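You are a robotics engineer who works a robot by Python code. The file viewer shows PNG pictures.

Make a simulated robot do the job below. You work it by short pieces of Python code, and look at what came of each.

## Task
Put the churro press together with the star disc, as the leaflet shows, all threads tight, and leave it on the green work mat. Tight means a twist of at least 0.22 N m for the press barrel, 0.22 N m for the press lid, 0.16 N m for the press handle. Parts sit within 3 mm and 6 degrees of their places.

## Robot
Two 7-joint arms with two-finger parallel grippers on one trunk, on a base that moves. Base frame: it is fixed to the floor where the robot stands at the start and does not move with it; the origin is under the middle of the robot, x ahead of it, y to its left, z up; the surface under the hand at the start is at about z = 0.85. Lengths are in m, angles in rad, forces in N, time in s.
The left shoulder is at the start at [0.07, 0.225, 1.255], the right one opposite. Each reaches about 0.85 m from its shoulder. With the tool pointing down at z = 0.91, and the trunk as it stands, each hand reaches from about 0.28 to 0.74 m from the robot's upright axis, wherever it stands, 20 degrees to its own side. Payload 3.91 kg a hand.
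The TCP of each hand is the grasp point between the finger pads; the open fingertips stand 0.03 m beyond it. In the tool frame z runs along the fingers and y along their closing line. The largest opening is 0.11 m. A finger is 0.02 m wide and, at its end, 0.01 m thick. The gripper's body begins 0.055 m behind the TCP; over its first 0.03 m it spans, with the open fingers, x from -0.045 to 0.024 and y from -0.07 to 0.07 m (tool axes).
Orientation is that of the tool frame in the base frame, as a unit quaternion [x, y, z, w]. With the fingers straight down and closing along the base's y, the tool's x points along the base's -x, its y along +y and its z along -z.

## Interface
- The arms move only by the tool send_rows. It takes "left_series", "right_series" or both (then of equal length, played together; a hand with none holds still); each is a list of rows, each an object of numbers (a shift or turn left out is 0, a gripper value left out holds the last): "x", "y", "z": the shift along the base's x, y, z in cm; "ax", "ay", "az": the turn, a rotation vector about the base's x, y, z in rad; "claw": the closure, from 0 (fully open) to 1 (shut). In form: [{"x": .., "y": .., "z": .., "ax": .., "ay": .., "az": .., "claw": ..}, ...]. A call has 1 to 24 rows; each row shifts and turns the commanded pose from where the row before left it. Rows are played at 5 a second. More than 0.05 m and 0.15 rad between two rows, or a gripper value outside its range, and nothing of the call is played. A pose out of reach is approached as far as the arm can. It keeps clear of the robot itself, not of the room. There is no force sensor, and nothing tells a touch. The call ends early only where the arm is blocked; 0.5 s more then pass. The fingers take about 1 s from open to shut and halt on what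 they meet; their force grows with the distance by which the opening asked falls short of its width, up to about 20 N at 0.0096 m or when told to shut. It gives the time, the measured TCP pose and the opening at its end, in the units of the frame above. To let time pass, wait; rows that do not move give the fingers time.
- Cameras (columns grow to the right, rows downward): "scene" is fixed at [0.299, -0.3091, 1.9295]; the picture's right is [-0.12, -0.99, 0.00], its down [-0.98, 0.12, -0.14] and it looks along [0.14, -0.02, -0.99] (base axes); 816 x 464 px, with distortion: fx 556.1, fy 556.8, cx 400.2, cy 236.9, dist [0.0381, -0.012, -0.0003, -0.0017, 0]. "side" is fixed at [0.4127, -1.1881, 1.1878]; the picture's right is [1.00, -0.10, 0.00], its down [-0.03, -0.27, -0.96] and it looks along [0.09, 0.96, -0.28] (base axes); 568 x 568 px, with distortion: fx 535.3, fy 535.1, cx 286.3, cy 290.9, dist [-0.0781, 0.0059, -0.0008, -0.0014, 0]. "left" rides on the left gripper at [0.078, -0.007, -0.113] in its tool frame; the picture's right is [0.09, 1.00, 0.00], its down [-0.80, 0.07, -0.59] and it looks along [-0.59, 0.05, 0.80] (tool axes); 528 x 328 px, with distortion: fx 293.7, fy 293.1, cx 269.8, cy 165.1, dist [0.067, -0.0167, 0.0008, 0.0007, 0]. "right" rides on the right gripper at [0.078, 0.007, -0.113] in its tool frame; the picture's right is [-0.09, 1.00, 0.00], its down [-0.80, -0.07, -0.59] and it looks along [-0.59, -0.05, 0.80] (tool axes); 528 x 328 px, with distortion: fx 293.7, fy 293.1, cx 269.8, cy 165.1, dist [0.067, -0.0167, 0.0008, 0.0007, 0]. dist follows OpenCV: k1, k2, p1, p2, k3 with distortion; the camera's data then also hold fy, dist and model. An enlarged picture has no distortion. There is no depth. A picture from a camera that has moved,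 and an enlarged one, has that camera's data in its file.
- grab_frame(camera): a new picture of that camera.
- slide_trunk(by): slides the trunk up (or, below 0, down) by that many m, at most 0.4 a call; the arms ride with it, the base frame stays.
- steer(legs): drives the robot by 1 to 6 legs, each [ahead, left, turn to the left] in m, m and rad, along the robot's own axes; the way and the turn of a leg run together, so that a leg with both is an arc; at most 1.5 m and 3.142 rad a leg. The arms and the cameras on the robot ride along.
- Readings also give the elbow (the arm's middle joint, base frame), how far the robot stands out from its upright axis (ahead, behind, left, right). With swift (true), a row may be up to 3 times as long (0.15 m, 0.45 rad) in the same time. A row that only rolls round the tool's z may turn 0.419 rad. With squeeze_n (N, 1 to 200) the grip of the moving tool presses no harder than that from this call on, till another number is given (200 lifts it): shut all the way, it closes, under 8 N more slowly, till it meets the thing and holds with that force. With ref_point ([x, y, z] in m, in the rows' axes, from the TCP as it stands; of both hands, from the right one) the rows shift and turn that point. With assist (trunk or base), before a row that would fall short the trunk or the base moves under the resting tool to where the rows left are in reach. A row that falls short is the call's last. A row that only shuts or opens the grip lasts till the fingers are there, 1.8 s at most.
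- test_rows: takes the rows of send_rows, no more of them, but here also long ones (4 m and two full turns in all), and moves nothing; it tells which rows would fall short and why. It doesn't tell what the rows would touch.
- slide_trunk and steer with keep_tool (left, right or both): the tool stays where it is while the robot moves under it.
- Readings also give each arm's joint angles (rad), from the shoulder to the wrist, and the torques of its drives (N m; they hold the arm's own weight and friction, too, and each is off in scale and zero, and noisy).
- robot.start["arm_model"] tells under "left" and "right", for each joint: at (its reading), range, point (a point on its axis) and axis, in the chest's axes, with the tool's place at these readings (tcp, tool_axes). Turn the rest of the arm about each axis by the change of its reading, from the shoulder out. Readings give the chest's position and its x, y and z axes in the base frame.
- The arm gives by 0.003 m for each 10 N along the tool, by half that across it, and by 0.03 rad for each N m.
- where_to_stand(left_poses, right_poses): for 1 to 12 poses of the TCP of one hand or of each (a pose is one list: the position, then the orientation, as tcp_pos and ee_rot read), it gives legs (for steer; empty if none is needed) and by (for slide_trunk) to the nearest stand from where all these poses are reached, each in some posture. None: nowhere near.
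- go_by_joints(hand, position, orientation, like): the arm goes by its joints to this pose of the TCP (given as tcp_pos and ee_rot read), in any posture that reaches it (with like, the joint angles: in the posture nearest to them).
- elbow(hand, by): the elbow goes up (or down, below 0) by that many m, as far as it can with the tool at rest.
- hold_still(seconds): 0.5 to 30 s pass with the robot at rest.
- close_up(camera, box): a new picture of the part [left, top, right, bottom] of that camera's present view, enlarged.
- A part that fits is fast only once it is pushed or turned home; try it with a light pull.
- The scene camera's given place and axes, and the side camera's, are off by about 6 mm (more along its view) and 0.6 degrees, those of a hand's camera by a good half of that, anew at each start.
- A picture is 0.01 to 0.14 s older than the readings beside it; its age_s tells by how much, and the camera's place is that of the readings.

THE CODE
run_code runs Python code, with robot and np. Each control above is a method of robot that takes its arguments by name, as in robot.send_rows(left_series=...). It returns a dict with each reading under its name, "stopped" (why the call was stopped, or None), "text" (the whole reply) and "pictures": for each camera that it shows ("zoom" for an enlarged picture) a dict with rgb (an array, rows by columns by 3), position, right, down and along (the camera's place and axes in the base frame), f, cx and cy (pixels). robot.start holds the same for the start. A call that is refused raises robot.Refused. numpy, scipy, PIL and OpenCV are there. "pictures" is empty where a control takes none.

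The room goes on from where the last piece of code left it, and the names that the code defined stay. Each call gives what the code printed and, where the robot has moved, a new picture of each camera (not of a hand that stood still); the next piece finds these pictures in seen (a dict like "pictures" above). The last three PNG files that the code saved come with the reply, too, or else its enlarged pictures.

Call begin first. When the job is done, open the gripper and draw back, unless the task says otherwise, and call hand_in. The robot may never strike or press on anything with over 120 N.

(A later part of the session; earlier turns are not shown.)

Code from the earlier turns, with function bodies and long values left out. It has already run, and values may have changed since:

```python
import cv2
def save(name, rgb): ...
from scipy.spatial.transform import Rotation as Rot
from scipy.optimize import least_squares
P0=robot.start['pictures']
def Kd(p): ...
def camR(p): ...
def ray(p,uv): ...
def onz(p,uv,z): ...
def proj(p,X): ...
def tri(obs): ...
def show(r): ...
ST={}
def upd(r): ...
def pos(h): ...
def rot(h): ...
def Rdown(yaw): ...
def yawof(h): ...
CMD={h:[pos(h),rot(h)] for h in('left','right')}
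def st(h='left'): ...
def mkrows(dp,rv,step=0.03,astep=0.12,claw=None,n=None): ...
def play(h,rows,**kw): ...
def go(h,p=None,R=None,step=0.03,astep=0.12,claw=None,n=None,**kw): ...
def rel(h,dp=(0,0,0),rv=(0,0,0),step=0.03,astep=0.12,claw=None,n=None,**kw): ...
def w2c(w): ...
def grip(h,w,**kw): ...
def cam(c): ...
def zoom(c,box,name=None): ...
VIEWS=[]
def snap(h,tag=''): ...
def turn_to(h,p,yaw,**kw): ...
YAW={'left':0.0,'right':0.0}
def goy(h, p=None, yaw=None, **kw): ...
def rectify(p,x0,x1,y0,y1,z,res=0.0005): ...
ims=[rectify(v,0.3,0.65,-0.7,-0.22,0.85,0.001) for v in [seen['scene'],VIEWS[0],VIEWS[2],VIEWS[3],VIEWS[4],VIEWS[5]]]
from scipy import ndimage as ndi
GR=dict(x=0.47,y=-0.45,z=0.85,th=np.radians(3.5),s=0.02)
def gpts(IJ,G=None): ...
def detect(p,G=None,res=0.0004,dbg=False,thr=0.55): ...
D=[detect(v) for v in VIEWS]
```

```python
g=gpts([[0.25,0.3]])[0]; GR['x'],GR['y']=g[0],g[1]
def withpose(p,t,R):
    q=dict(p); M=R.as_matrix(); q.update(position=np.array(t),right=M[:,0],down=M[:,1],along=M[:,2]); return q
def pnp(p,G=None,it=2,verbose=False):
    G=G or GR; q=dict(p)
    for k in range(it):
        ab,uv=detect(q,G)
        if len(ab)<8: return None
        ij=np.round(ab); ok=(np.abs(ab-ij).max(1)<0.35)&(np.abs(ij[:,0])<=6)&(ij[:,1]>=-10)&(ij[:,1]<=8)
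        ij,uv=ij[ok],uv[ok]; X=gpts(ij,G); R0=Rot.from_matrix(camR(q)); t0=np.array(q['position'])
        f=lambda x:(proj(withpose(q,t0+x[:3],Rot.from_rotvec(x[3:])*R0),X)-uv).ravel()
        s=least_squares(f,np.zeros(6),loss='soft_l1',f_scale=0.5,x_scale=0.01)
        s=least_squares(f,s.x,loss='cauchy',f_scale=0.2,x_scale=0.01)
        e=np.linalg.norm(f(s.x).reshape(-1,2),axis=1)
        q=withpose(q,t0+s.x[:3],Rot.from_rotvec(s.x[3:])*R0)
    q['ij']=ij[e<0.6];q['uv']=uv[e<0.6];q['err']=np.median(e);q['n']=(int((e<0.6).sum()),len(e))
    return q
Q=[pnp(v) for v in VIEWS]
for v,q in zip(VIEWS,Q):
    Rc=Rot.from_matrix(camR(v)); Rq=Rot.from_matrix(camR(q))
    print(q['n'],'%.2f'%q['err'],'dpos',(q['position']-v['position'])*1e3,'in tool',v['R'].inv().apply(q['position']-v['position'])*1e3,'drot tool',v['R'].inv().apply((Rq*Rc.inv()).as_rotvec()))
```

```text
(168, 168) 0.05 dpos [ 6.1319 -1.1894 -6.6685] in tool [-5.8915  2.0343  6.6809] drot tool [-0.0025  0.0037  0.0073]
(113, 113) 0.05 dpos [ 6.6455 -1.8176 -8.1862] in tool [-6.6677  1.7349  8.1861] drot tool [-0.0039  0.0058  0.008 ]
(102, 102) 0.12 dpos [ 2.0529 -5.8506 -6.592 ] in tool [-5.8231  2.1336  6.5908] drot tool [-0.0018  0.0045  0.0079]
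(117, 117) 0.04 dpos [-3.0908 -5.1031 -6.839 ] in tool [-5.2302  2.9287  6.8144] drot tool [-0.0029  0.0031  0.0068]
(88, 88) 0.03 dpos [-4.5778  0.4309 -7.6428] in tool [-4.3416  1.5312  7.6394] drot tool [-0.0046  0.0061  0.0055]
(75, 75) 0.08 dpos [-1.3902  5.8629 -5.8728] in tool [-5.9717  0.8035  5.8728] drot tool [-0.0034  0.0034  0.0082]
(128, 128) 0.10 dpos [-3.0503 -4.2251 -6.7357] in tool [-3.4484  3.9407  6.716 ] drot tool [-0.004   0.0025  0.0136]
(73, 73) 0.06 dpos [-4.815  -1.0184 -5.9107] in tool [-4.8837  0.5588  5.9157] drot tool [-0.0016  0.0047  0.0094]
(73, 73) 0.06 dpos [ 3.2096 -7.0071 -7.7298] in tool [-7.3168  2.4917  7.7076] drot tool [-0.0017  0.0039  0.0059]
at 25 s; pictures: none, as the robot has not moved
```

```python
STD={'stopped','text','pictures','clock','trunk travel left (down, up)','robot x, y, heading','stands out','chest position','chest axes'}
for h in('left','right'):
    STD|={h+'_'+k for k in('tcp_pos','ee_rot','width','joint angles','joint torques','elbow')}
def extra(r): return [l for l in r['text'].split('\n') if l.split(':')[0] not in STD and 'joints allow a turn' not in l]
def sync(h):
    CMD[h]=[pos(h),rot(h)]
def play(h,rows,**kw):
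    for i in range(0,len(rows),24):
        ch=rows[i:i+24]
        r=upd(robot.send_rows(**{h+'_series':ch},**kw))
        for q in ch:
            CMD[h][0]=CMD[h][0]+np.array([q.get('x',0),q.get('y',0),q.get('z',0)])/100
            CMD[h][1]=Rot.from_rotvec([q.get('ax',0),q.get('ay',0),q.get('az',0)])*CMD[h][1]
        ex=extra(r)
        if ex: print('NOTE',ex)
        if r['stopped'] or any('short' in l for l in ex):
            print('STOPPED',r['stopped']); sync(h)
            raise RuntimeError('stopped')
    return r
sync('left'); YAW['left']=np.degrees(yawof('left'))
goy('left',[0.46,-0.25,1.12],-90); st()
r=upd(robot.steer(legs=[[0,-0.10,0]])); show(r)
sync('left'); sync('right')
def Rhold(head,pitch):
    # fingers point along heading (deg) and pitch (deg) below level; camera on top
    h,p=np.radians(head),np.radians(pitch)
    z=np.array([np.cos(h)*np.cos(p),np.sin(h)*np.cos(p),-np.sin(p)]); x=np.array([np.cos(h)*np.sin(p),np.sin(h)*np.sin(p),np.cos(p)])
    return Rot.from_matrix(np.stack([x,np.cross(z,x),z],1))
for head in(30,45,60,75,90):
    R=Rhold(head,28); zz=R.as_matrix()[:,2]
    ps=[list(np.array([0.46,-0.345,z])-0.02*zz)+list(R.as_quat()) for z in(0.87,0.95,1.03)]
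    print(head,robot.where_to_stand(right_poses=[[float(a) for a in p] for p in ps])['text'])
```

```text
left pos [ 0.4586 -0.2497  1.121 ] yaw -89.8 z [-0.0014 -0.0014 -1.    ] w 0.1101 | cmd-meas mm [ 1.4 -0.3 -1. ] rot [ 0.003   0.0028 -0.0028]
   q [ 2.241  0.075 -1.972  1.578 -1.223  0.663  1.489] tq [14.25  6.32  4.28 -4.85 -0.37  0.11  0.05] stopped None t 27.4
clock: 29.2
left_tcp_pos: [0.4593, -0.3482, 1.1202]
left_ee_rot: [0.705, 0.709, -0.001, -0.001]
left_width: 0.1101
left_joint angles: [2.239, 0.077, -1.972, 1.58, -1.223, 0.663, 1.489]
left_joint torques: [15.34, 6.71, 4.61, -4.17, -0.23, -0.03, 0.02]
left_elbow: [0.3116, -0.0893, 1.4345]
right_tcp_pos: [0.3874, -0.6548, 1.1644]
right_ee_rot: [-0.001, 1.0, 0.002, -0.001]
right_width: 0.1099
right_joint angles: [-0.084, 2.309, 0.311, 2.091, -1.292, 0.712, 2.349]
right_joint torques: [8.47, 7.92, 5.23, -5.22, 0.01, 0.12, 0.03]
right_elbow: [0.1084, -0.7613, 1.4598]
trunk travel left (down, up): [-0.75, 0.19]
robot x, y, heading: [0.0011, -0.3217, -0.002]
stands out: [0.529, 0.265, 0.291, 0.528]
chest position: [0.0044, -0.3225, 1.2548]
chest axes: [[1.0, 0.002, -0.0035], [-0.002, 1.0, 0.0026], [0.0035, -0.0026, 1.0]]
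30 legs: []
by: 0.0
45 legs: []
by: 0.0
60 legs: []
by: 0.0
75 legs: []
by: 0.0
90 legs: []
by: 0.0
at 29 s; pictures: scene, right, left, side
```

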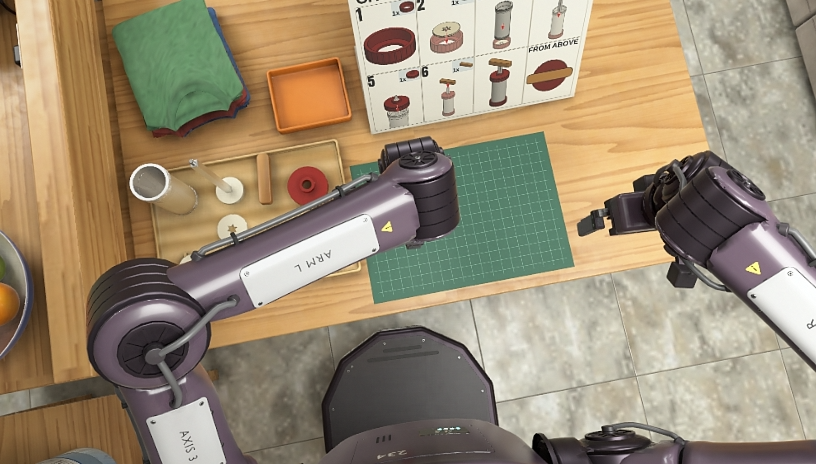

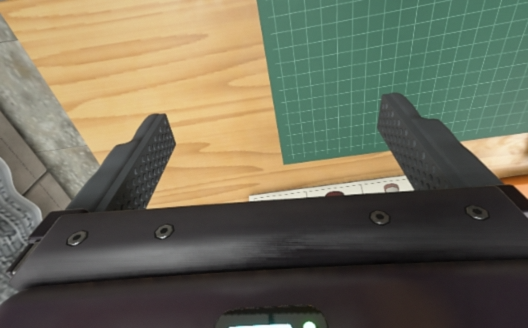

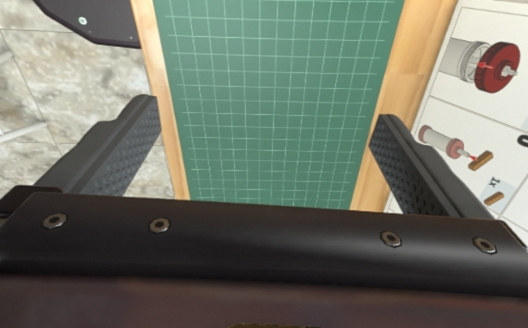

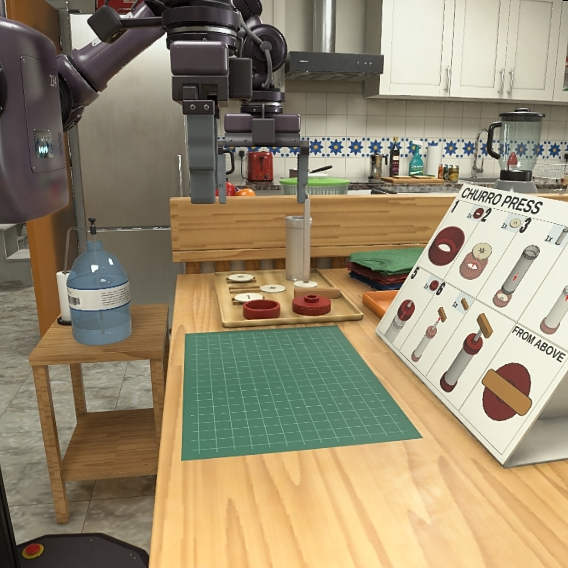

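```python
OLD=list(VIEWS); VIEWS.clear()
CMD['left'][1]=Rdown(np.radians(-90))
for p,yaw in [([0.46,-0.345,1.05],-90),([0.46,-0.345,0.95],-30),([0.46,-0.345,0.95],-90),([0.46,-0.345,0.95],-150),([0.46,-0.36,0.95],-210),([0.46,-0.38,0.95],-270),([0.46,-0.345,0.91],-180),([0.46,-0.345,0.91],-90)]:
    r=goy('left',p,yaw); st(); v=snap('left')
goy('left',[0.46,-0.36,0.97])
for rv in ([0.3,0,0],[-0.3,0,0],[0,0.3,0],[0,-0.3,0]):
    rel('left',rv=rv); st(); snap('left'); rel('left',rv=-np.array(rv))
snap('left')
```

```text
left pos [ 0.4595 -0.3449  1.0507] yaw -89.7 z [-0.0028 -0.     -1.    ] w 0.1101 | cmd-meas mm [ 0.5 -0.1 -0.7] rot [ 0.     -0.0028 -0.0057]
   q [ 2.1    0.08  -2.012  1.618 -1.15   0.508  1.532] tq [16.67  6.29  5.72 -3.52 -0.31  0.03  0.12] stopped None t 30.2
left pos [ 0.461  -0.3451  0.9501] yaw -29.4 z [-0.0039  0.001  -1.    ] w 0.1101 | cmd-meas mm [-1.   0.1 -0.1] rot [-0.001  -0.0039 -0.0099]
   q [ 1.801  0.077 -1.983  1.536 -1.185  0.241  2.515] tq [17.22  3.63  6.4  -1.34 -0.26 -0.02 -0.02] stopped None t 32.2
left pos [ 0.4603 -0.3448  0.9503] yaw -89.7 z [-0.0057  0.0056 -1.    ] w 0.1101 | cmd-meas mm [-0.3 -0.2 -0.3] rot [-0.0057 -0.0057 -0.0057]
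   q [ 1.925  0.017 -2.145  1.578 -1.005  0.353  1.559] tq [16.71  5.42  5.1  -2.65 -0.33 -0.07  0.05] stopped None t 34.2
left pos [ 0.4604 -0.3448  0.9501] yaw -149.7 z [-0.0054  0.0047 -1.    ] w 0.1101 | cmd-meas mm [-0.4 -0.2 -0.1] rot [-0.0048 -0.0054 -0.0047]
   q [ 2.037 -0.052 -2.279  1.611 -0.826  0.44   0.613] tq [15.99  6.41  4.17 -3.11 -0.33 -0.03  0.06] stopped None t 36.2
left pos [ 0.4605 -0.3585  0.9498] yaw 150.3 z [-0.0009  0.0044 -1.    ] w 0.1101 | cmd-meas mm [-0.5 -1.5  0.2] rot [-0.0044 -0.0009 -0.006 ]
   q [ 2.019 -0.087 -2.264  1.569 -0.84   0.447 -0.424] tq [16.52  5.77  3.79 -3.04 -0.3  -0.05  0.06] stopped None t 38.3
left pos [ 0.4596 -0.3801  0.9502] yaw 90.2 z [-0.      0.0057 -1.    ] w 0.1101 | cmd-meas mm [ 0.4  0.1 -0.2] rot [-0.0057 -0.     -0.0028]
   q [ 1.986 -0.129 -2.224  1.508 -0.887  0.449 -1.485] tq [16.93  6.37  4.5  -3.36 -0.25 -0.01  0.08] stopped None t 40.4
left pos [ 0.4595 -0.3441  0.9112] yaw -179.5 z [ 0.002  0.002 -1.   ] w 0.1101 | cmd-meas mm [ 0.5 -0.9 -1.2] rot [-0.002  0.002 -0.008]
   q [ 1.731  0.056 -2.03   1.503 -1.133  0.185 -0.115] tq [16.33  2.85  6.13 -0.89 -0.42 -0.04  0.03] stopped None t 43.3
left pos [ 0.4598 -0.3439  0.9109] yaw -89.8 z [-0.0042  0.0042 -1.    ] w 0.1101 | cmd-meas mm [ 0.2 -1.1 -0.9] rot [-0.0042 -0.0042 -0.0028]
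   q [ 1.667  0.079 -1.948  1.475 -1.216  0.131  1.401] tq [16.37  3.38  6.32 -0.47 -0.4  -0.05 -0.04] stopped None t 46.2
left pos [ 0.4591 -0.3609  0.9704] yaw -89.5 z [-0.0041  0.2991 -0.9542] w 0.1101 | cmd-meas mm [ 0.9  0.9 -0.4] rot [-0.0038 -0.0015 -0.0088]
   q [ 1.92  -0.29  -2.154  1.281 -1.333  0.497  1.464] tq [16.61  6.5   4.32 -3.46 -0.8  -0.08  0.08] stopped None t 48.4
left pos [ 0.4584 -0.3606  0.9705] yaw -89.6 z [-0.0018 -0.2909 -0.9567] w 0.1101 | cmd-meas mm [ 1.6  0.6 -0.5] rot [-0.0048 -0.0039 -0.0066]
   q [ 1.827  0.278 -1.991  1.703 -0.892  0.237  1.48 ] tq [16.81  3.36  7.15 -2.53  0.05  0.2   0.  ] stopped None t 50.3
left pos [ 0.4594 -0.3609  0.9708] yaw -89.5 z [-0.2991  0.0015 -0.9542] w 0.1101 | cmd-meas mm [ 0.6  0.9 -0.8] rot [-0.0041 -0.0038 -0.008 ]
   q [ 1.827 -0.08  -2.084  1.236 -1.227  0.703  1.297] tq [17.4   5.32  5.33 -2.62 -0.43  0.24  0.06] stopped None t 52.5
left pos [ 0.4583 -0.3613  0.9706] yaw -89.6 z [ 0.2896  0.0024 -0.9572] w 0.1101 | cmd-meas mm [ 1.7  1.3 -0.6] rot [-0.0003 -0.0062 -0.0072]
   q [ 1.948  0.014 -2.053  1.74  -1.084  0.002  1.71 ] tq [15.93  5.66  5.6  -2.61 -0.46 -0.15  0.  ] stopped None t 54.6
at 55 s; pictures: scene, left, side
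```

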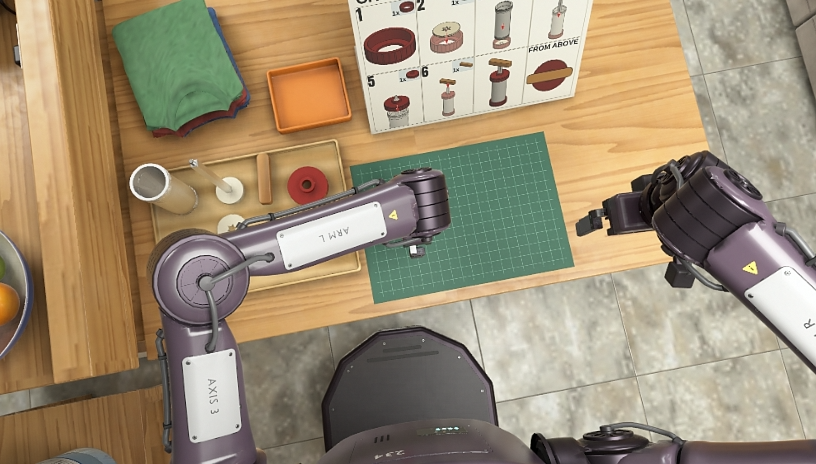

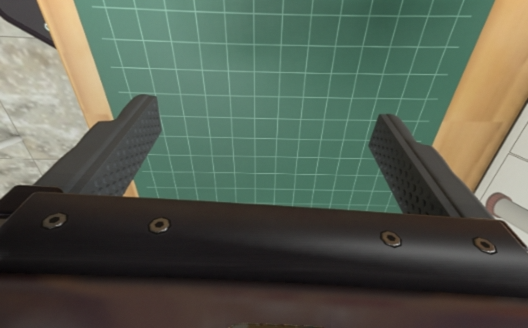

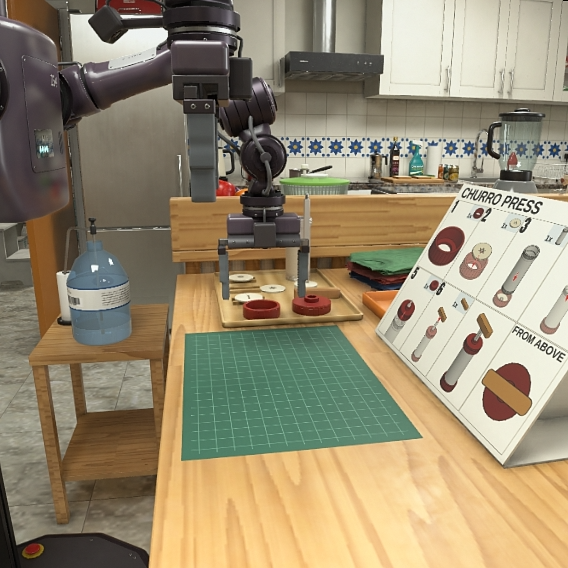

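```python
def solve_he(VV,fixG=False,X0=None):
    QQ=[pnp(v) for v in VV]; VV=[v for v,q in zip(VV,QQ) if q is not None]; QQ=[q for q in QQ if q is not None]
    print([ (q['n'][0],round(q['err'],2)) for q in QQ])
    # camera pose in grid units
    Rg=Rot.from_euler('z',GR['th']); g0=np.array([GR['x'],GR['y'],GR['z']])
    loc=[(Rg.inv().apply(q['position']-g0)/GR['s'],Rg.inv()*Rot.from_matrix(camR(q))) for q in QQ]
    v=VV[0]; tc0=v['R'].inv().apply(v['position']-v['tcp']); Rc0=v['R'].inv()*Rot.from_matrix(camR(v))
    def tools(x):
        tc=tc0+x[:3]; Rc=Rot.from_rotvec(x[3:6])*Rc0
        d=np.zeros(5) if fixG else x[6:11]
        G=Rot.from_euler('z',GR['th']+d[3]); out=[]
        for t,R in loc:
            pc=g0+d[:3]+G.apply(t*(GR['s']+d[4]*0.1)); RT=G*R*Rc.inv(); out.append((pc-RT.apply(tc),RT))
        return out,tc,Rc,d
    def f(x):
        o,_,_,_=tools(x); res=[]
        for (pt,RT),v in zip(o,VV):
            res+=list((pt-v['tcp'])/0.0007)+list((RT*v['R'].inv()).as_rotvec()/0.002)
        return np.array(res)
    s=least_squares(f,np.zeros(6 if fixG else 11),x_scale=0.001)
    o,tc,Rc,d=tools(s.x)
    print('x',s.x*1e3,'\nsd',np.sqrt(np.diag(np.linalg.inv(s.jac.T@s.jac)))*1e3,'tc',tc)
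    for (pt,RT),v in zip(o,VV):
        print('true-read',(pt-v['tcp'])*1e3,(RT*v['R'].inv()).as_rotvec()*1e3,' true-cmd',(pt-v['cmd'][0])*1e3,(RT*v['cmd'][1].inv()).as_rotvec()*1e3)
    return tc,Rc,d
np.set_printoptions(precision=2)
tc,Rc,d=solve_he(VIEWS)
np.set_printoptions(precision=4); print(tc,d)
```

```text
[(137, np.float64(0.16)), (93, np.float64(0.04)), (88, np.float64(0.1)), (97, np.float64(0.04)), (80, np.float64(0.03)), (74, np.float64(0.1)), (60, np.float64(0.08)), (68, np.float64(0.08)), (77, np.float64(0.1)), (114, np.float64(0.12)), (97, np.float64(0.06)), (97, np.float64(0.1)), (95, np.float64(0.1))]
x [-5.67  1.43  5.5  -5.24  3.01  3.3  -0.51 -0.11  0.31  4.06  0.37] 
sd [0.5  0.36 1.32 0.55 0.55 3.31 0.38 0.55 1.34 3.31 1.13] tc [ 0.07 -0.01 -0.11]
true-read [-0.36  0.79 -0.47] [ 1.29  2.19 -0.05]  true-cmd [-0.86  0.89  0.23] [1.3  5.01 5.61]
true-read [ 0.08 -0.57  0.24] [0.6  0.31 1.24]  true-cmd [ 1.08 -0.67  0.34] [ 1.64  4.17 11.11]
true-read [-1.34 -0.28 -0.04] [-0.44 -0.33  1.02]  true-cmd [-1.04 -0.08  0.26] [5.21 5.33 6.68]
true-read [-1.01  0.63 -0.17] [ 0.08 -0.67 -2.88]  true-cmd [-0.61  0.83 -0.07] [4.85 4.74 1.82]
true-read [-0.4  -0.34  0.6 ] [ 0.69  1.29 -0.48]  true-cmd [0.1  1.16 0.4 ] [5.07 2.19 5.52]
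true-read [ 0.31 -0.19 -0.09] [-1.95  0.5   2.78]  true-cmd [-0.09 -0.29  0.11] [3.71 0.52 5.61]
true-read [ 0.18 -0.3  -0.47] [ 1.5   0.9  -2.64]  true-cmd [-0.32  0.6   0.73] [ 3.5  -1.11  5.35]
true-read [-0.07 -0.95 -0.41] [0.52 0.89 0.15]  true-cmd [-0.27  0.15  0.49] [4.77 5.14 2.98]
true-read [ 0.34 -0.31  0.09] [ 1.62 -0.09  1.  ]  true-cmd [-0.56 -1.21  0.49] [5.42 1.43 9.82]
true-read [0.34 0.67 0.13] [0.21 1.6  0.04]  true-cmd [-1.26  0.07  0.63] [5.02 5.45 6.61]
true-read [ 0.03  0.05 -0.2 ] [-1.38 -0.76 -1.66]  true-cmd [-0.57 -0.85  0.6 ] [2.68 3.03 6.3 ]
true-read [0.91 0.32 0.53] [-0.67 -1.08 -1.35]  true-cmd [-0.79 -0.98  1.13] [-0.33  5.13  5.85]
true-read [1.   0.46 0.28] [-2.14 -2.96  2.46]  true-cmd [-0.6  -0.54  0.58] [2.1  1.29 5.29]
[ 0.0732 -0.0052 -0.1087] [-0.0005 -0.0001  0.0003  0.0041  0.0004]
at 55 s; pictures: none, as the robot has not moved
```

```python
GR['x']+=d[0];GR['y']+=d[1];GR['z']+=d[2];GR['th']+=d[3];GR['s']+=d[4]*0.1
HE={'left':(tc,Rc)}
CMD['left'][1]=Rot.from_rotvec([0.0035,0.003,0.006])*CMD['left'][1]; CMD['left'][0]=CMD['left'][0]+[-0.0005,0,0.0004]
def toolcam(p,h):
    return withpose(p,HE[h][0],HE[h][1])
def draw(p,polys,name=None,scale=1,cols=None):
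    im=np.ascontiguousarray(np.asarray(p['rgb']).astype(np.uint8)).copy()
    if scale!=1: im=cv2.resize(im,None,fx=scale,fy=scale,interpolation=cv2.INTER_CUBIC)
    cols=cols or [(255,0,0),(0,255,255),(255,255,0),(255,0,255),(0,255,0),(0,0,255)]
    for k,P in enumerate(polys):
        uv=(proj(p,P).reshape(-1,2)+0.5)*scale-0.5
        for a in uv:
            if np.abs(a).max()<5000: cv2.circle(im,tuple(np.round(a*16).astype(int)),12,cols[k%len(cols)],-1,cv2.LINE_AA,4)
    if name: save(name,im)
    return im
def circ(c,r,n=48,R=None):
    a=np.linspace(0,2*np.pi,n,endpoint=False); P=np.c_[r*np.cos(a),r*np.sin(a),0*a]
    return np.array(c)+(P if R is None else R.apply(P))
def seg(a,b,n=10): return np.linspace(a,b,n)
def fingers(w):
    o=[]
    for s in(-1,1):
        o+= [seg([0.01,s*w/2,0.03],[-0.01,s*w/2,0.03]),seg([0.01,s*w/2,0.03],[0.01,s*(w/2+0.01),0.03],5),seg([0.01,s*w/2,0.03],[0.01,s*w/2,-0.02]),seg([-0.01,s*w/2,0.03],[-0.01,s*w/2,-0.0])]
    return np.vstack(o)
z1=zoom('left',[90,80,200,160]); z2=zoom('left',[340,95,450,175])
save('a.png',np.hstack([draw(toolcam(z,'left'),[fingers(0.11)]) for z in(z1,z2)]))
FIX={}
for c in('scene','side'):
    v=zoom(c,{'scene':[340,120,590,310],'side':[170,300,430,470]}[c])
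    q=pnp(v,it=3); print(c,q['n'],q['err'],q['position']-v['position'],(Rot.from_matrix(camR(q))*Rot.from_matrix(camR(v)).inv()).as_rotvec())
    FIX[c]=(q['position'],Rot.from_matrix(camR(q)))
    draw(q,[gpts([(i,j) for i in range(-6,7) for j in range(-10,9)])],'b.png' if c=='scene' else 'c.png')
print(GR)
```

```text
scene (172, 172) 0.016002939686935974 [-0.0074  0.016   0.0108] [-0.0068  0.0001 -0.001 ]
side (203, 203) 0.05725210164070337 [-0.0028  0.0028  0.0011] [-0.001  -0.0033 -0.0081]
{'x': np.float64(0.4741122257239847), 'y': np.float64(-0.4438165400209469), 'z': np.float64(0.850309912256697), 'th': np.float64(0.06514901286412621), 's': np.float64(0.020037441671868)}
at 55 s; pictures: a.png, b.png, c.png
```

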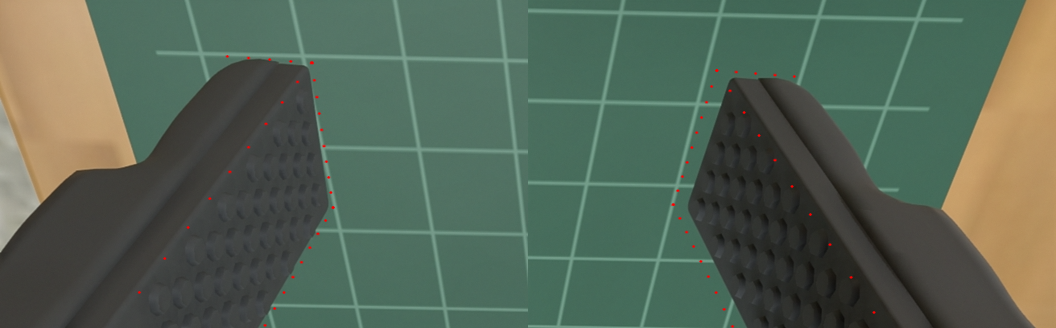

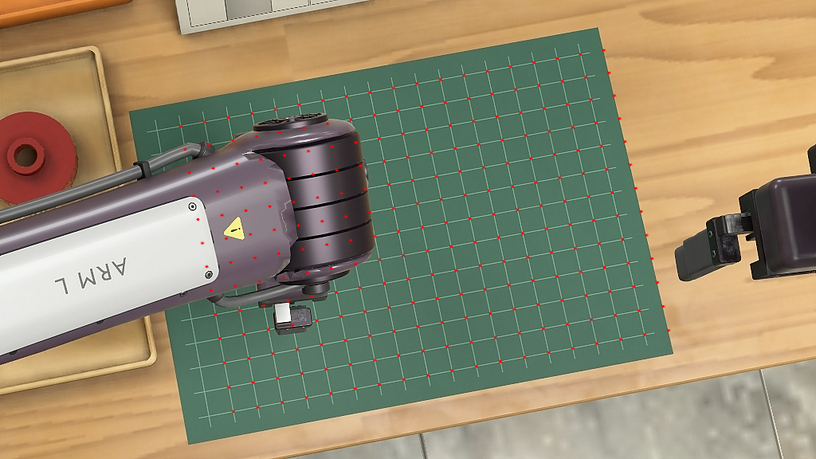

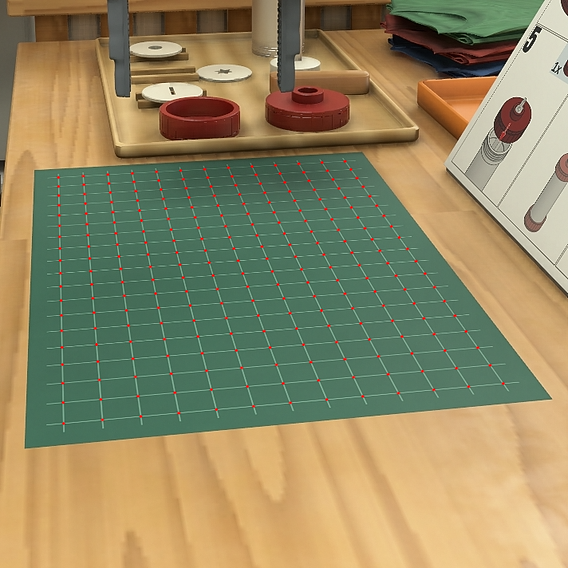

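```python
v=zoom('scene',[340,120,590,310]); v0=withpose(v,FIX['scene'][0]+Rot.from_euler('z',GR['th']).apply([0,-GR['s'],0]),FIX['scene'][1])
q=pnp(v0,it=2); print(q['n'],q['err'],q['position']-v['position']); FIX['scene']=(q['position'],Rot.from_matrix(camR(q)))
goy('left',[0.46,-0.345,0.90]); st()
FV={}
for w in(0.05,0.012):
    grip('left',w); print(ST['left_width']); FV[w]=(zoom('left',[200,85,330,166]),ST['left_width'])
    
save('a.png',np.hstack([draw(toolcam(z,'left'),[fingers(w)]) for z,w in FV.values()]))
grip('left',0.05)
def truepose(h,p=None):
    p=p or cam(h)
    t,R=HE[h]; q=pnp(withpose(p,pos(h)+rot(h).apply(t),rot(h)*R))
    RT=Rot.from_matrix(camR(q))*R.inv(); return q['position']-RT.apply(t),RT,q
def fz(c,box,name=None):
    return withpose(zoom(c,box,name),*FIX[c])
def fzat(c,X,half,name=None):
    base=withpose(P0[c],*FIX[c]); u,v=proj(base,X); H,W=P0[c]['rgb'].shape[:2]
    hv=half*H/W
    return fz(c,[max(0,u-half),max(0,v-hv),min(W,u+half),min(H,v+hv)],name)
pt,RT,q=truepose('left'); print(pt,(RT*Rdown(np.radians(-90)).inv()).as_rotvec(),q['n'])
z=fzat('side',pt+[0,0,-0.02],47)
draw(z,[pt+RT.apply(fingers(ST['left_width']))],'b.png',scale=2)
```

```text
(178, 178) 0.017215767182769032 [-0.0061 -0.004   0.0108]
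left pos [ 0.4614 -0.3441  0.8998] yaw -89.8 z [-0.0028  0.0057 -1.    ] w 0.1101 | cmd-meas mm [-1.4 -0.9  0.2] rot [-0.0022  0.0002  0.0032]
   q [ 1.77   0.016 -2.131  1.499 -1.03   0.236  1.494] tq [16.88  4.34  6.06 -1.16 -0.29 -0.02  0.13] stopped None t 56.4
0.0499
0.0118
[ 0.4601 -0.3442  0.9008] [-0.0007 -0.0001  0.0034] (63, 63)
at 59 s; pictures: scene, left, side, a.png, b.png
```

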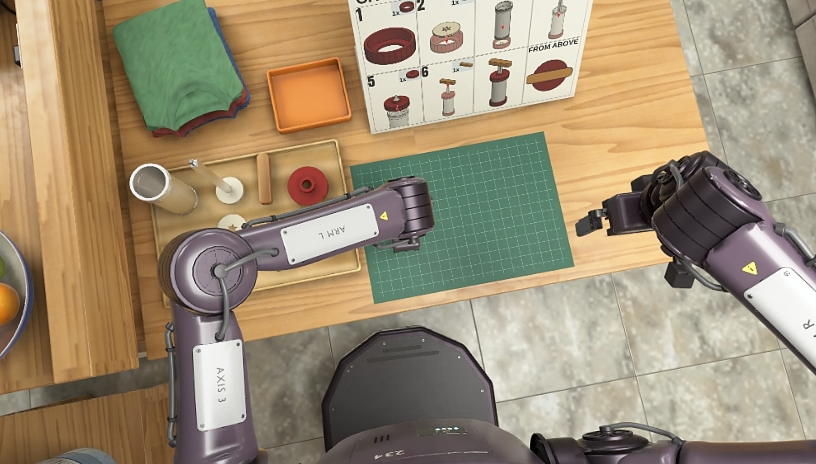

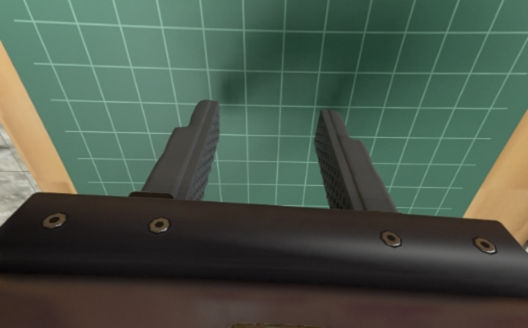

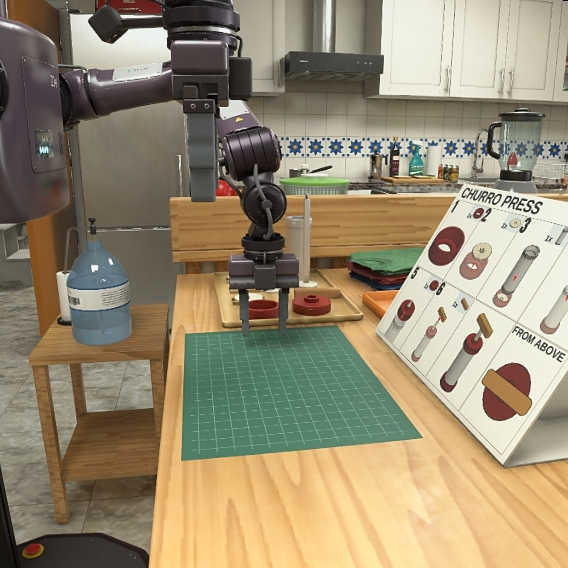

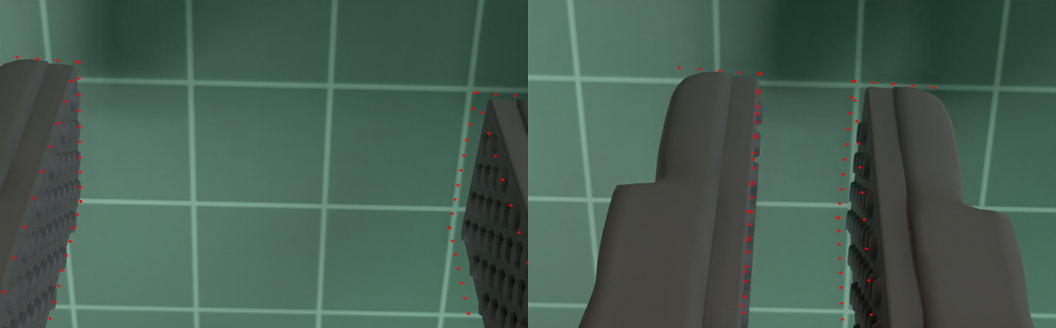

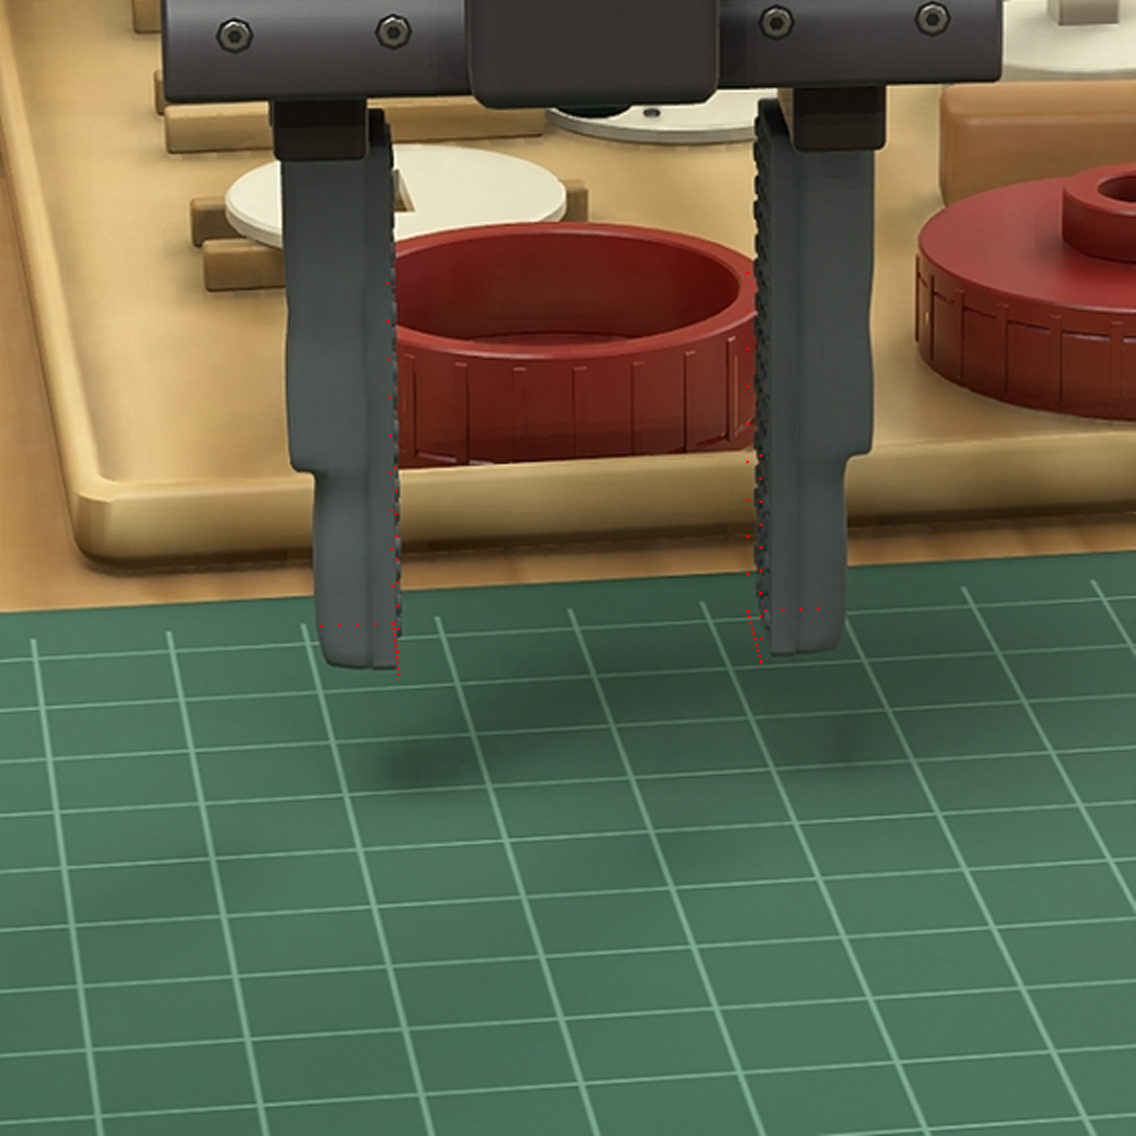

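```python
HE['left']=(HE['left'][0]+np.array([0,-0.0007,0]),HE['left'][1])
def est(h):
    # blend of reading and command
    return 0.5*(pos(h)+CMD[h][0]), Rot.from_rotvec(0.5*(CMD[h][1]*rot(h).inv()).as_rotvec())*rot(h)
def look(h,usegrid=True):
    p=cam(h); t,R=HE[h]; pt,RT=est(h); q=withpose(p,pt+RT.apply(t),RT*R); q['grid']=False
    if usegrid:
        g=None
        try: g=pnp(q)
        except Exception as e: pass
        if g is not None and g['n'][0]>=14 and np.linalg.norm(g['position']-q['position'])<0.004:
            q=g; q['grid']=True; RT2=Rot.from_matrix(camR(q))*R.inv(); p2=q['position']-RT2.apply(t)
            print('grid',g['n'],'true-est',(p2-pt)*1e3,'rot',(RT2*RT.inv()).as_rotvec()*1e3); pt,RT=p2,RT2
    q['tcp']=pt;q['R']=RT;q['hand']=h; return q
def hz(q,X,half,name=None):
    u,v=proj(q,X); H,W=q['rgb'].shape[:2]; hv=half*H/W
    u=np.clip(u,half,W-half); v=np.clip(v,hv,H-hv)
    z=withpose(zoom(q['hand'],[u-half,v-hv,u+half,v+hv],name),q['position'],Rot.from_matrix(camR(q))); z['tcp']=q['tcp'];z['R']=q['R']; return z
goy('left',[0.46,-0.345,0.96],claw=0.0)
goy('left',[0.461,-0.215,0.95],-90); st()
q1=look('left'); r1=hz(q1,[0.461,-0.19,0.865],110,'a.png')
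goy('left',[0.445,-0.19,0.95],-180); st()
q2=look('left'); r2=hz(q2,[0.461,-0.19,0.865],110,'b.png')
r3=fzat('side',[0.461,-0.19,0.865],47,'c.png')
```

```text
left pos [ 0.46   -0.2148  0.9498] yaw -89.7 z [-0.0042  0.0014 -1.    ] w 0.11 | cmd-meas mm [ 1.  -0.2  0.2] rot [ 0.0021 -0.0012  0.0003]
   q [ 1.955  0.408 -2.192  1.808 -1.045  0.241  1.354] tq [15.75  1.84  6.31 -1.91 -0.44  0.11  0.05] stopped None t 62.3
grid (31, 31) true-est [ 1.0865 -0.0434  0.3161] rot [-1.1198  2.1462 -1.2394]
left pos [ 0.4453 -0.1902  0.95  ] yaw -179.8 z [ 0.002  0.    -1.   ] w 0.11 | cmd-meas mm [-0.3  0.2  0. ] rot [ 0.003  -0.0015  0.002 ]
   q [ 1.977  0.506 -2.211  1.906 -1.049  0.194 -0.23 ] tq [15.74  1.25  5.75 -1.09 -0.39  0.04  0.  ] stopped None t 65.2
grid (29, 29) true-est [0.1956 0.9642 0.1695] rot [-0.6704 -0.4151  0.2873]
at 65 s; pictures: scene, left, side, a.png, b.png, c.png
```

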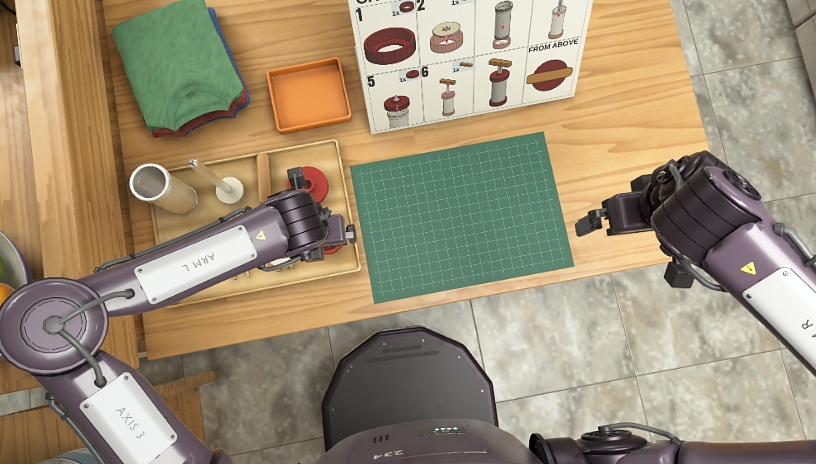

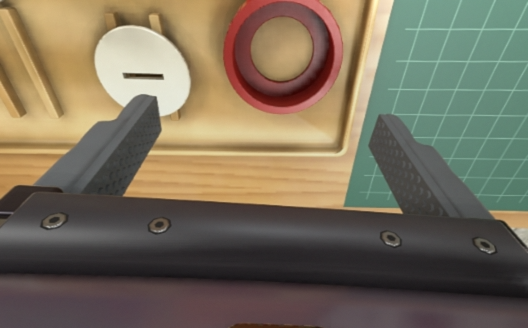

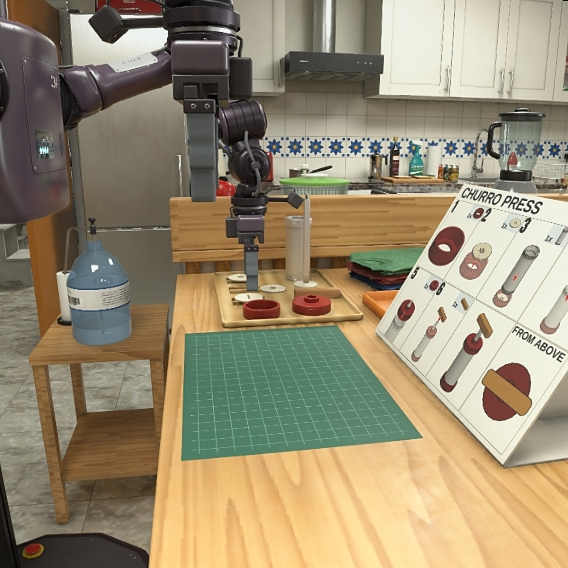

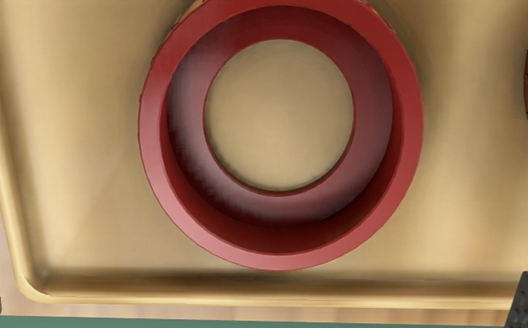

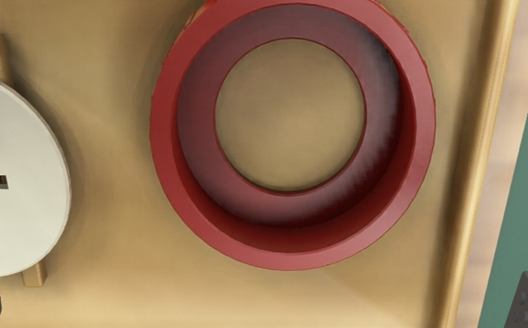

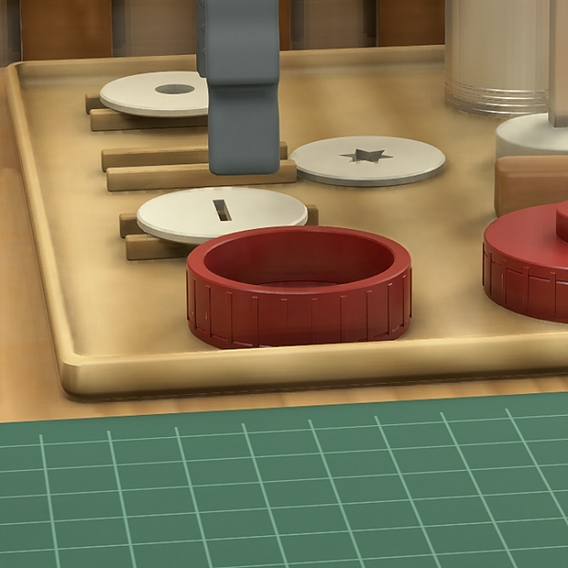

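```python
def cfit_pts(obs,c0,r0,fixz=False,fixr=False):
    # obs: list of (pic, uv array) on one level circle
    def f(x):
        z=c0[2] if fixz else x[2]; r=r0 if fixr else x[3]; o=[]
        for p,uv in obs:
            C=proj(p,circ([x[0],x[1],z],r,360)); uv=np.array(uv,float).reshape(-1,2)
            D=uv[:,None]-C[None]; k=(D**2).sum(2).argmin(1); T=C[(k+1)%360]-C[k-1]; T/=np.linalg.norm(T,axis=1,keepdims=True)
            dd=uv-C[k]; o+=list(dd[:,0]*T[:,1]-dd[:,1]*T[:,0])
        return np.array(o+[ (x[2]-c0[2])*1e3*fixz,(x[3]-r0)*1e3*fixr])
    s=least_squares(f,list(c0)+[r0],x_scale=0.001,loss='soft_l1',f_scale=0.7,diff_step=1e-5)
    return s.x[:3],s.x[3],np.median(np.abs(s.fun))
def edges(p,c,r,win=4,arc=None,n=90,minq=2.0,R=None):
    P=circ(c,r,n,R); C=proj(p,P); T=np.roll(C,-1,0)-np.roll(C,1,0); T/=np.linalg.norm(T,axis=1,keepdims=True); N=np.c_[T[:,1],-T[:,0]]
    im=ndi.gaussian_filter(np.asarray(p['rgb']).astype(float),(0.8,0.8,0)); H,W=im.shape[:2]; s=np.arange(-win-1,win+1.01,0.25); out=[]
    for k in range(n):
        if arc is not None and not arc(P[k]): continue
        pts=C[k]+s[:,None]*N[k]
        if pts.min()<2 or pts[:,0].max()>W-3 or pts[:,1].max()>H-3: continue
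        v=np.mean([np.stack([ndi.map_coordinates(im[...,j],[pts[:,1]+t*T[k,1],pts[:,0]+t*T[k,0]],order=1) for j in range(3)],1) for t in(-2,-1,0,1,2)],0)
        g=np.linalg.norm(v[8:]-v[:-8],axis=1)/2; i=g.argmax()
        if 0<i<len(g)-1 and g[i]>minq: out.append(C[k]+s[i+4]*N[k])
    return np.array(out).reshape(-1,2)
def cfit(pics,c,r,wins=(5,3),arcs=None,**kw):
    for w in wins:
        obs=[(p,edges(p,c,r,w,None if arcs is None else arcs[i])) for i,p in enumerate(pics)]; obs=[o for o in obs if len(o[1])]
        c,r,e=cfit_pts(obs,c,r,**kw)
    print('circle',c,'dia %.4f'%(2*r),'err %.2f'%e,[len(o[1]) for o in obs]); return c,r
c,r,e=cfit_pts([(r1,[(160,125),(402,125),(283,254),(283,6),(200,218),(370,205)]),(r2,[(172,120),(417,125),(292,254),(298,3)]),(r3,[(203,259),(398,256),(300,284),(300,231)])],[0.461,-0.19,0.874],0.028); print(c,r,e)
ci,ri=cfit([r1,r2,r3],c,r)
co,ro=cfit([r1,r2,r3],ci,ri+0.0045)
cf,rf,e=cfit_pts([(r1,[(204,115),(355,115),(280,39),(280,196)]),(r2,[(216,115),(366,112),(292,38),(290,196)])],[0.461,-0.19,0.858],0.018); print(cf,rf,e)
save('a.png',np.hstack([draw(z,[circ(ci,ri),circ(co,ro),circ(cf,rf)]) for z in(r1,r2)]))
draw(r3,[circ(ci,ri),circ(co,ro),circ([co[0],co[1],0.854],ro)],'b.png',2);
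```

```text
[ 0.4652 -0.1962  0.8761] 0.030536627071926895 0.5674734140558869
circle [ 0.4652 -0.1963  0.8759] dia 0.0616 err 0.39 [87, 82, 82]
circle [ 0.4652 -0.1959  0.8756] dia 0.0720 err 0.55 [74, 67, 90]
[ 0.4652 -0.196   0.8593] 0.0205573459007127 0.44042202801063224
at 65 s; pictures: a.png, b.png
```

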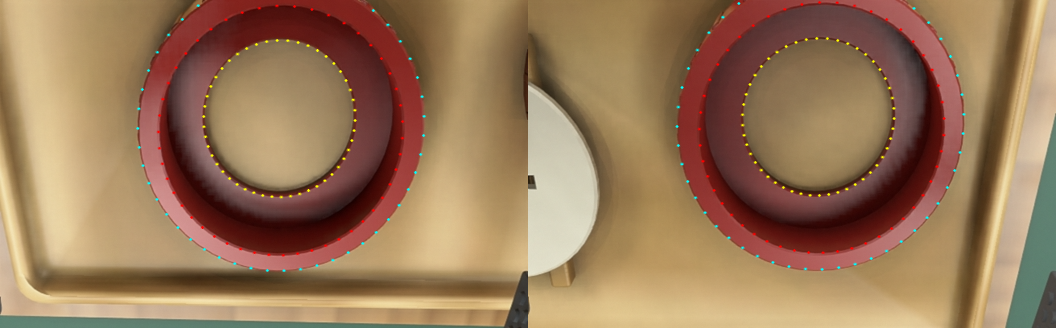

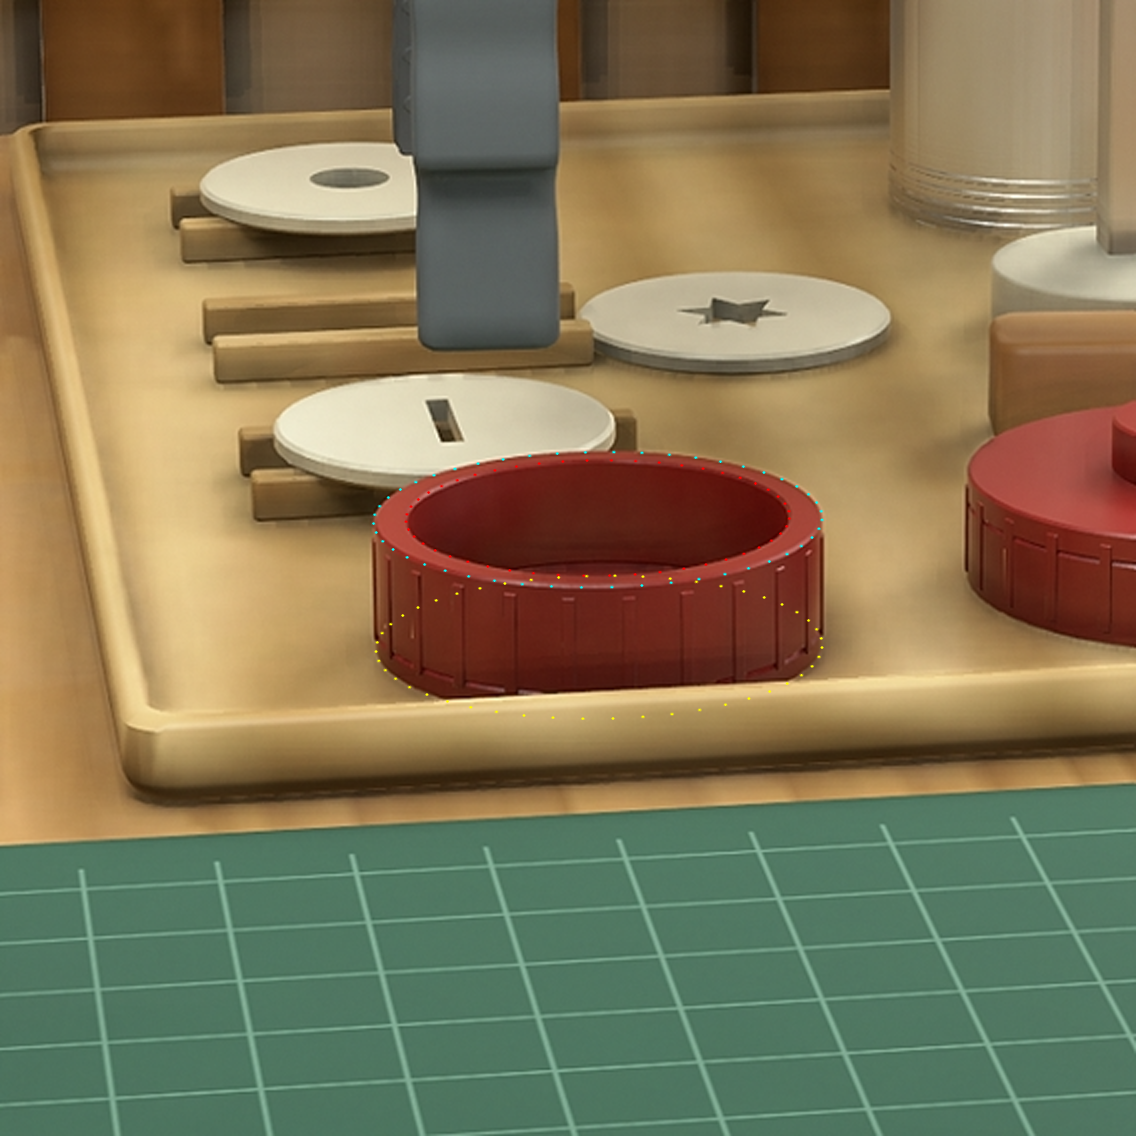

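```python
RING0=np.array([0.4652,-0.196])
goy('left',[0.4648,-0.1962,0.93],-90,claw=w2c(0.088))
goy('left',[0.4648,-0.1962,0.889],step=0.012); st()
q=look('left'); print(q['tcp']); draw(q,[circ(ci,ri),circ(co,ro)],'a.png',2)
z=fzat('side',[0.465,-0.196,0.875],47,'b.png')
```

```text
left pos [ 0.4647 -0.1964  0.8887] yaw -89.7 z [-0.0028  0.0056 -1.    ] w 0.088 | cmd-meas mm [0.1 0.2 0.3] rot [-0.0022  0.0002  0.0003]
   q [ 1.684  0.497 -2.051  1.71  -1.138  0.04   1.203] tq [17.42  2.81  6.37  0.47 -0.38 -0.09  0.02] stopped None t 69.4
[ 0.4648 -0.1963  0.8889]
at 69 s; pictures: scene, left, side, a.png, b.png
```

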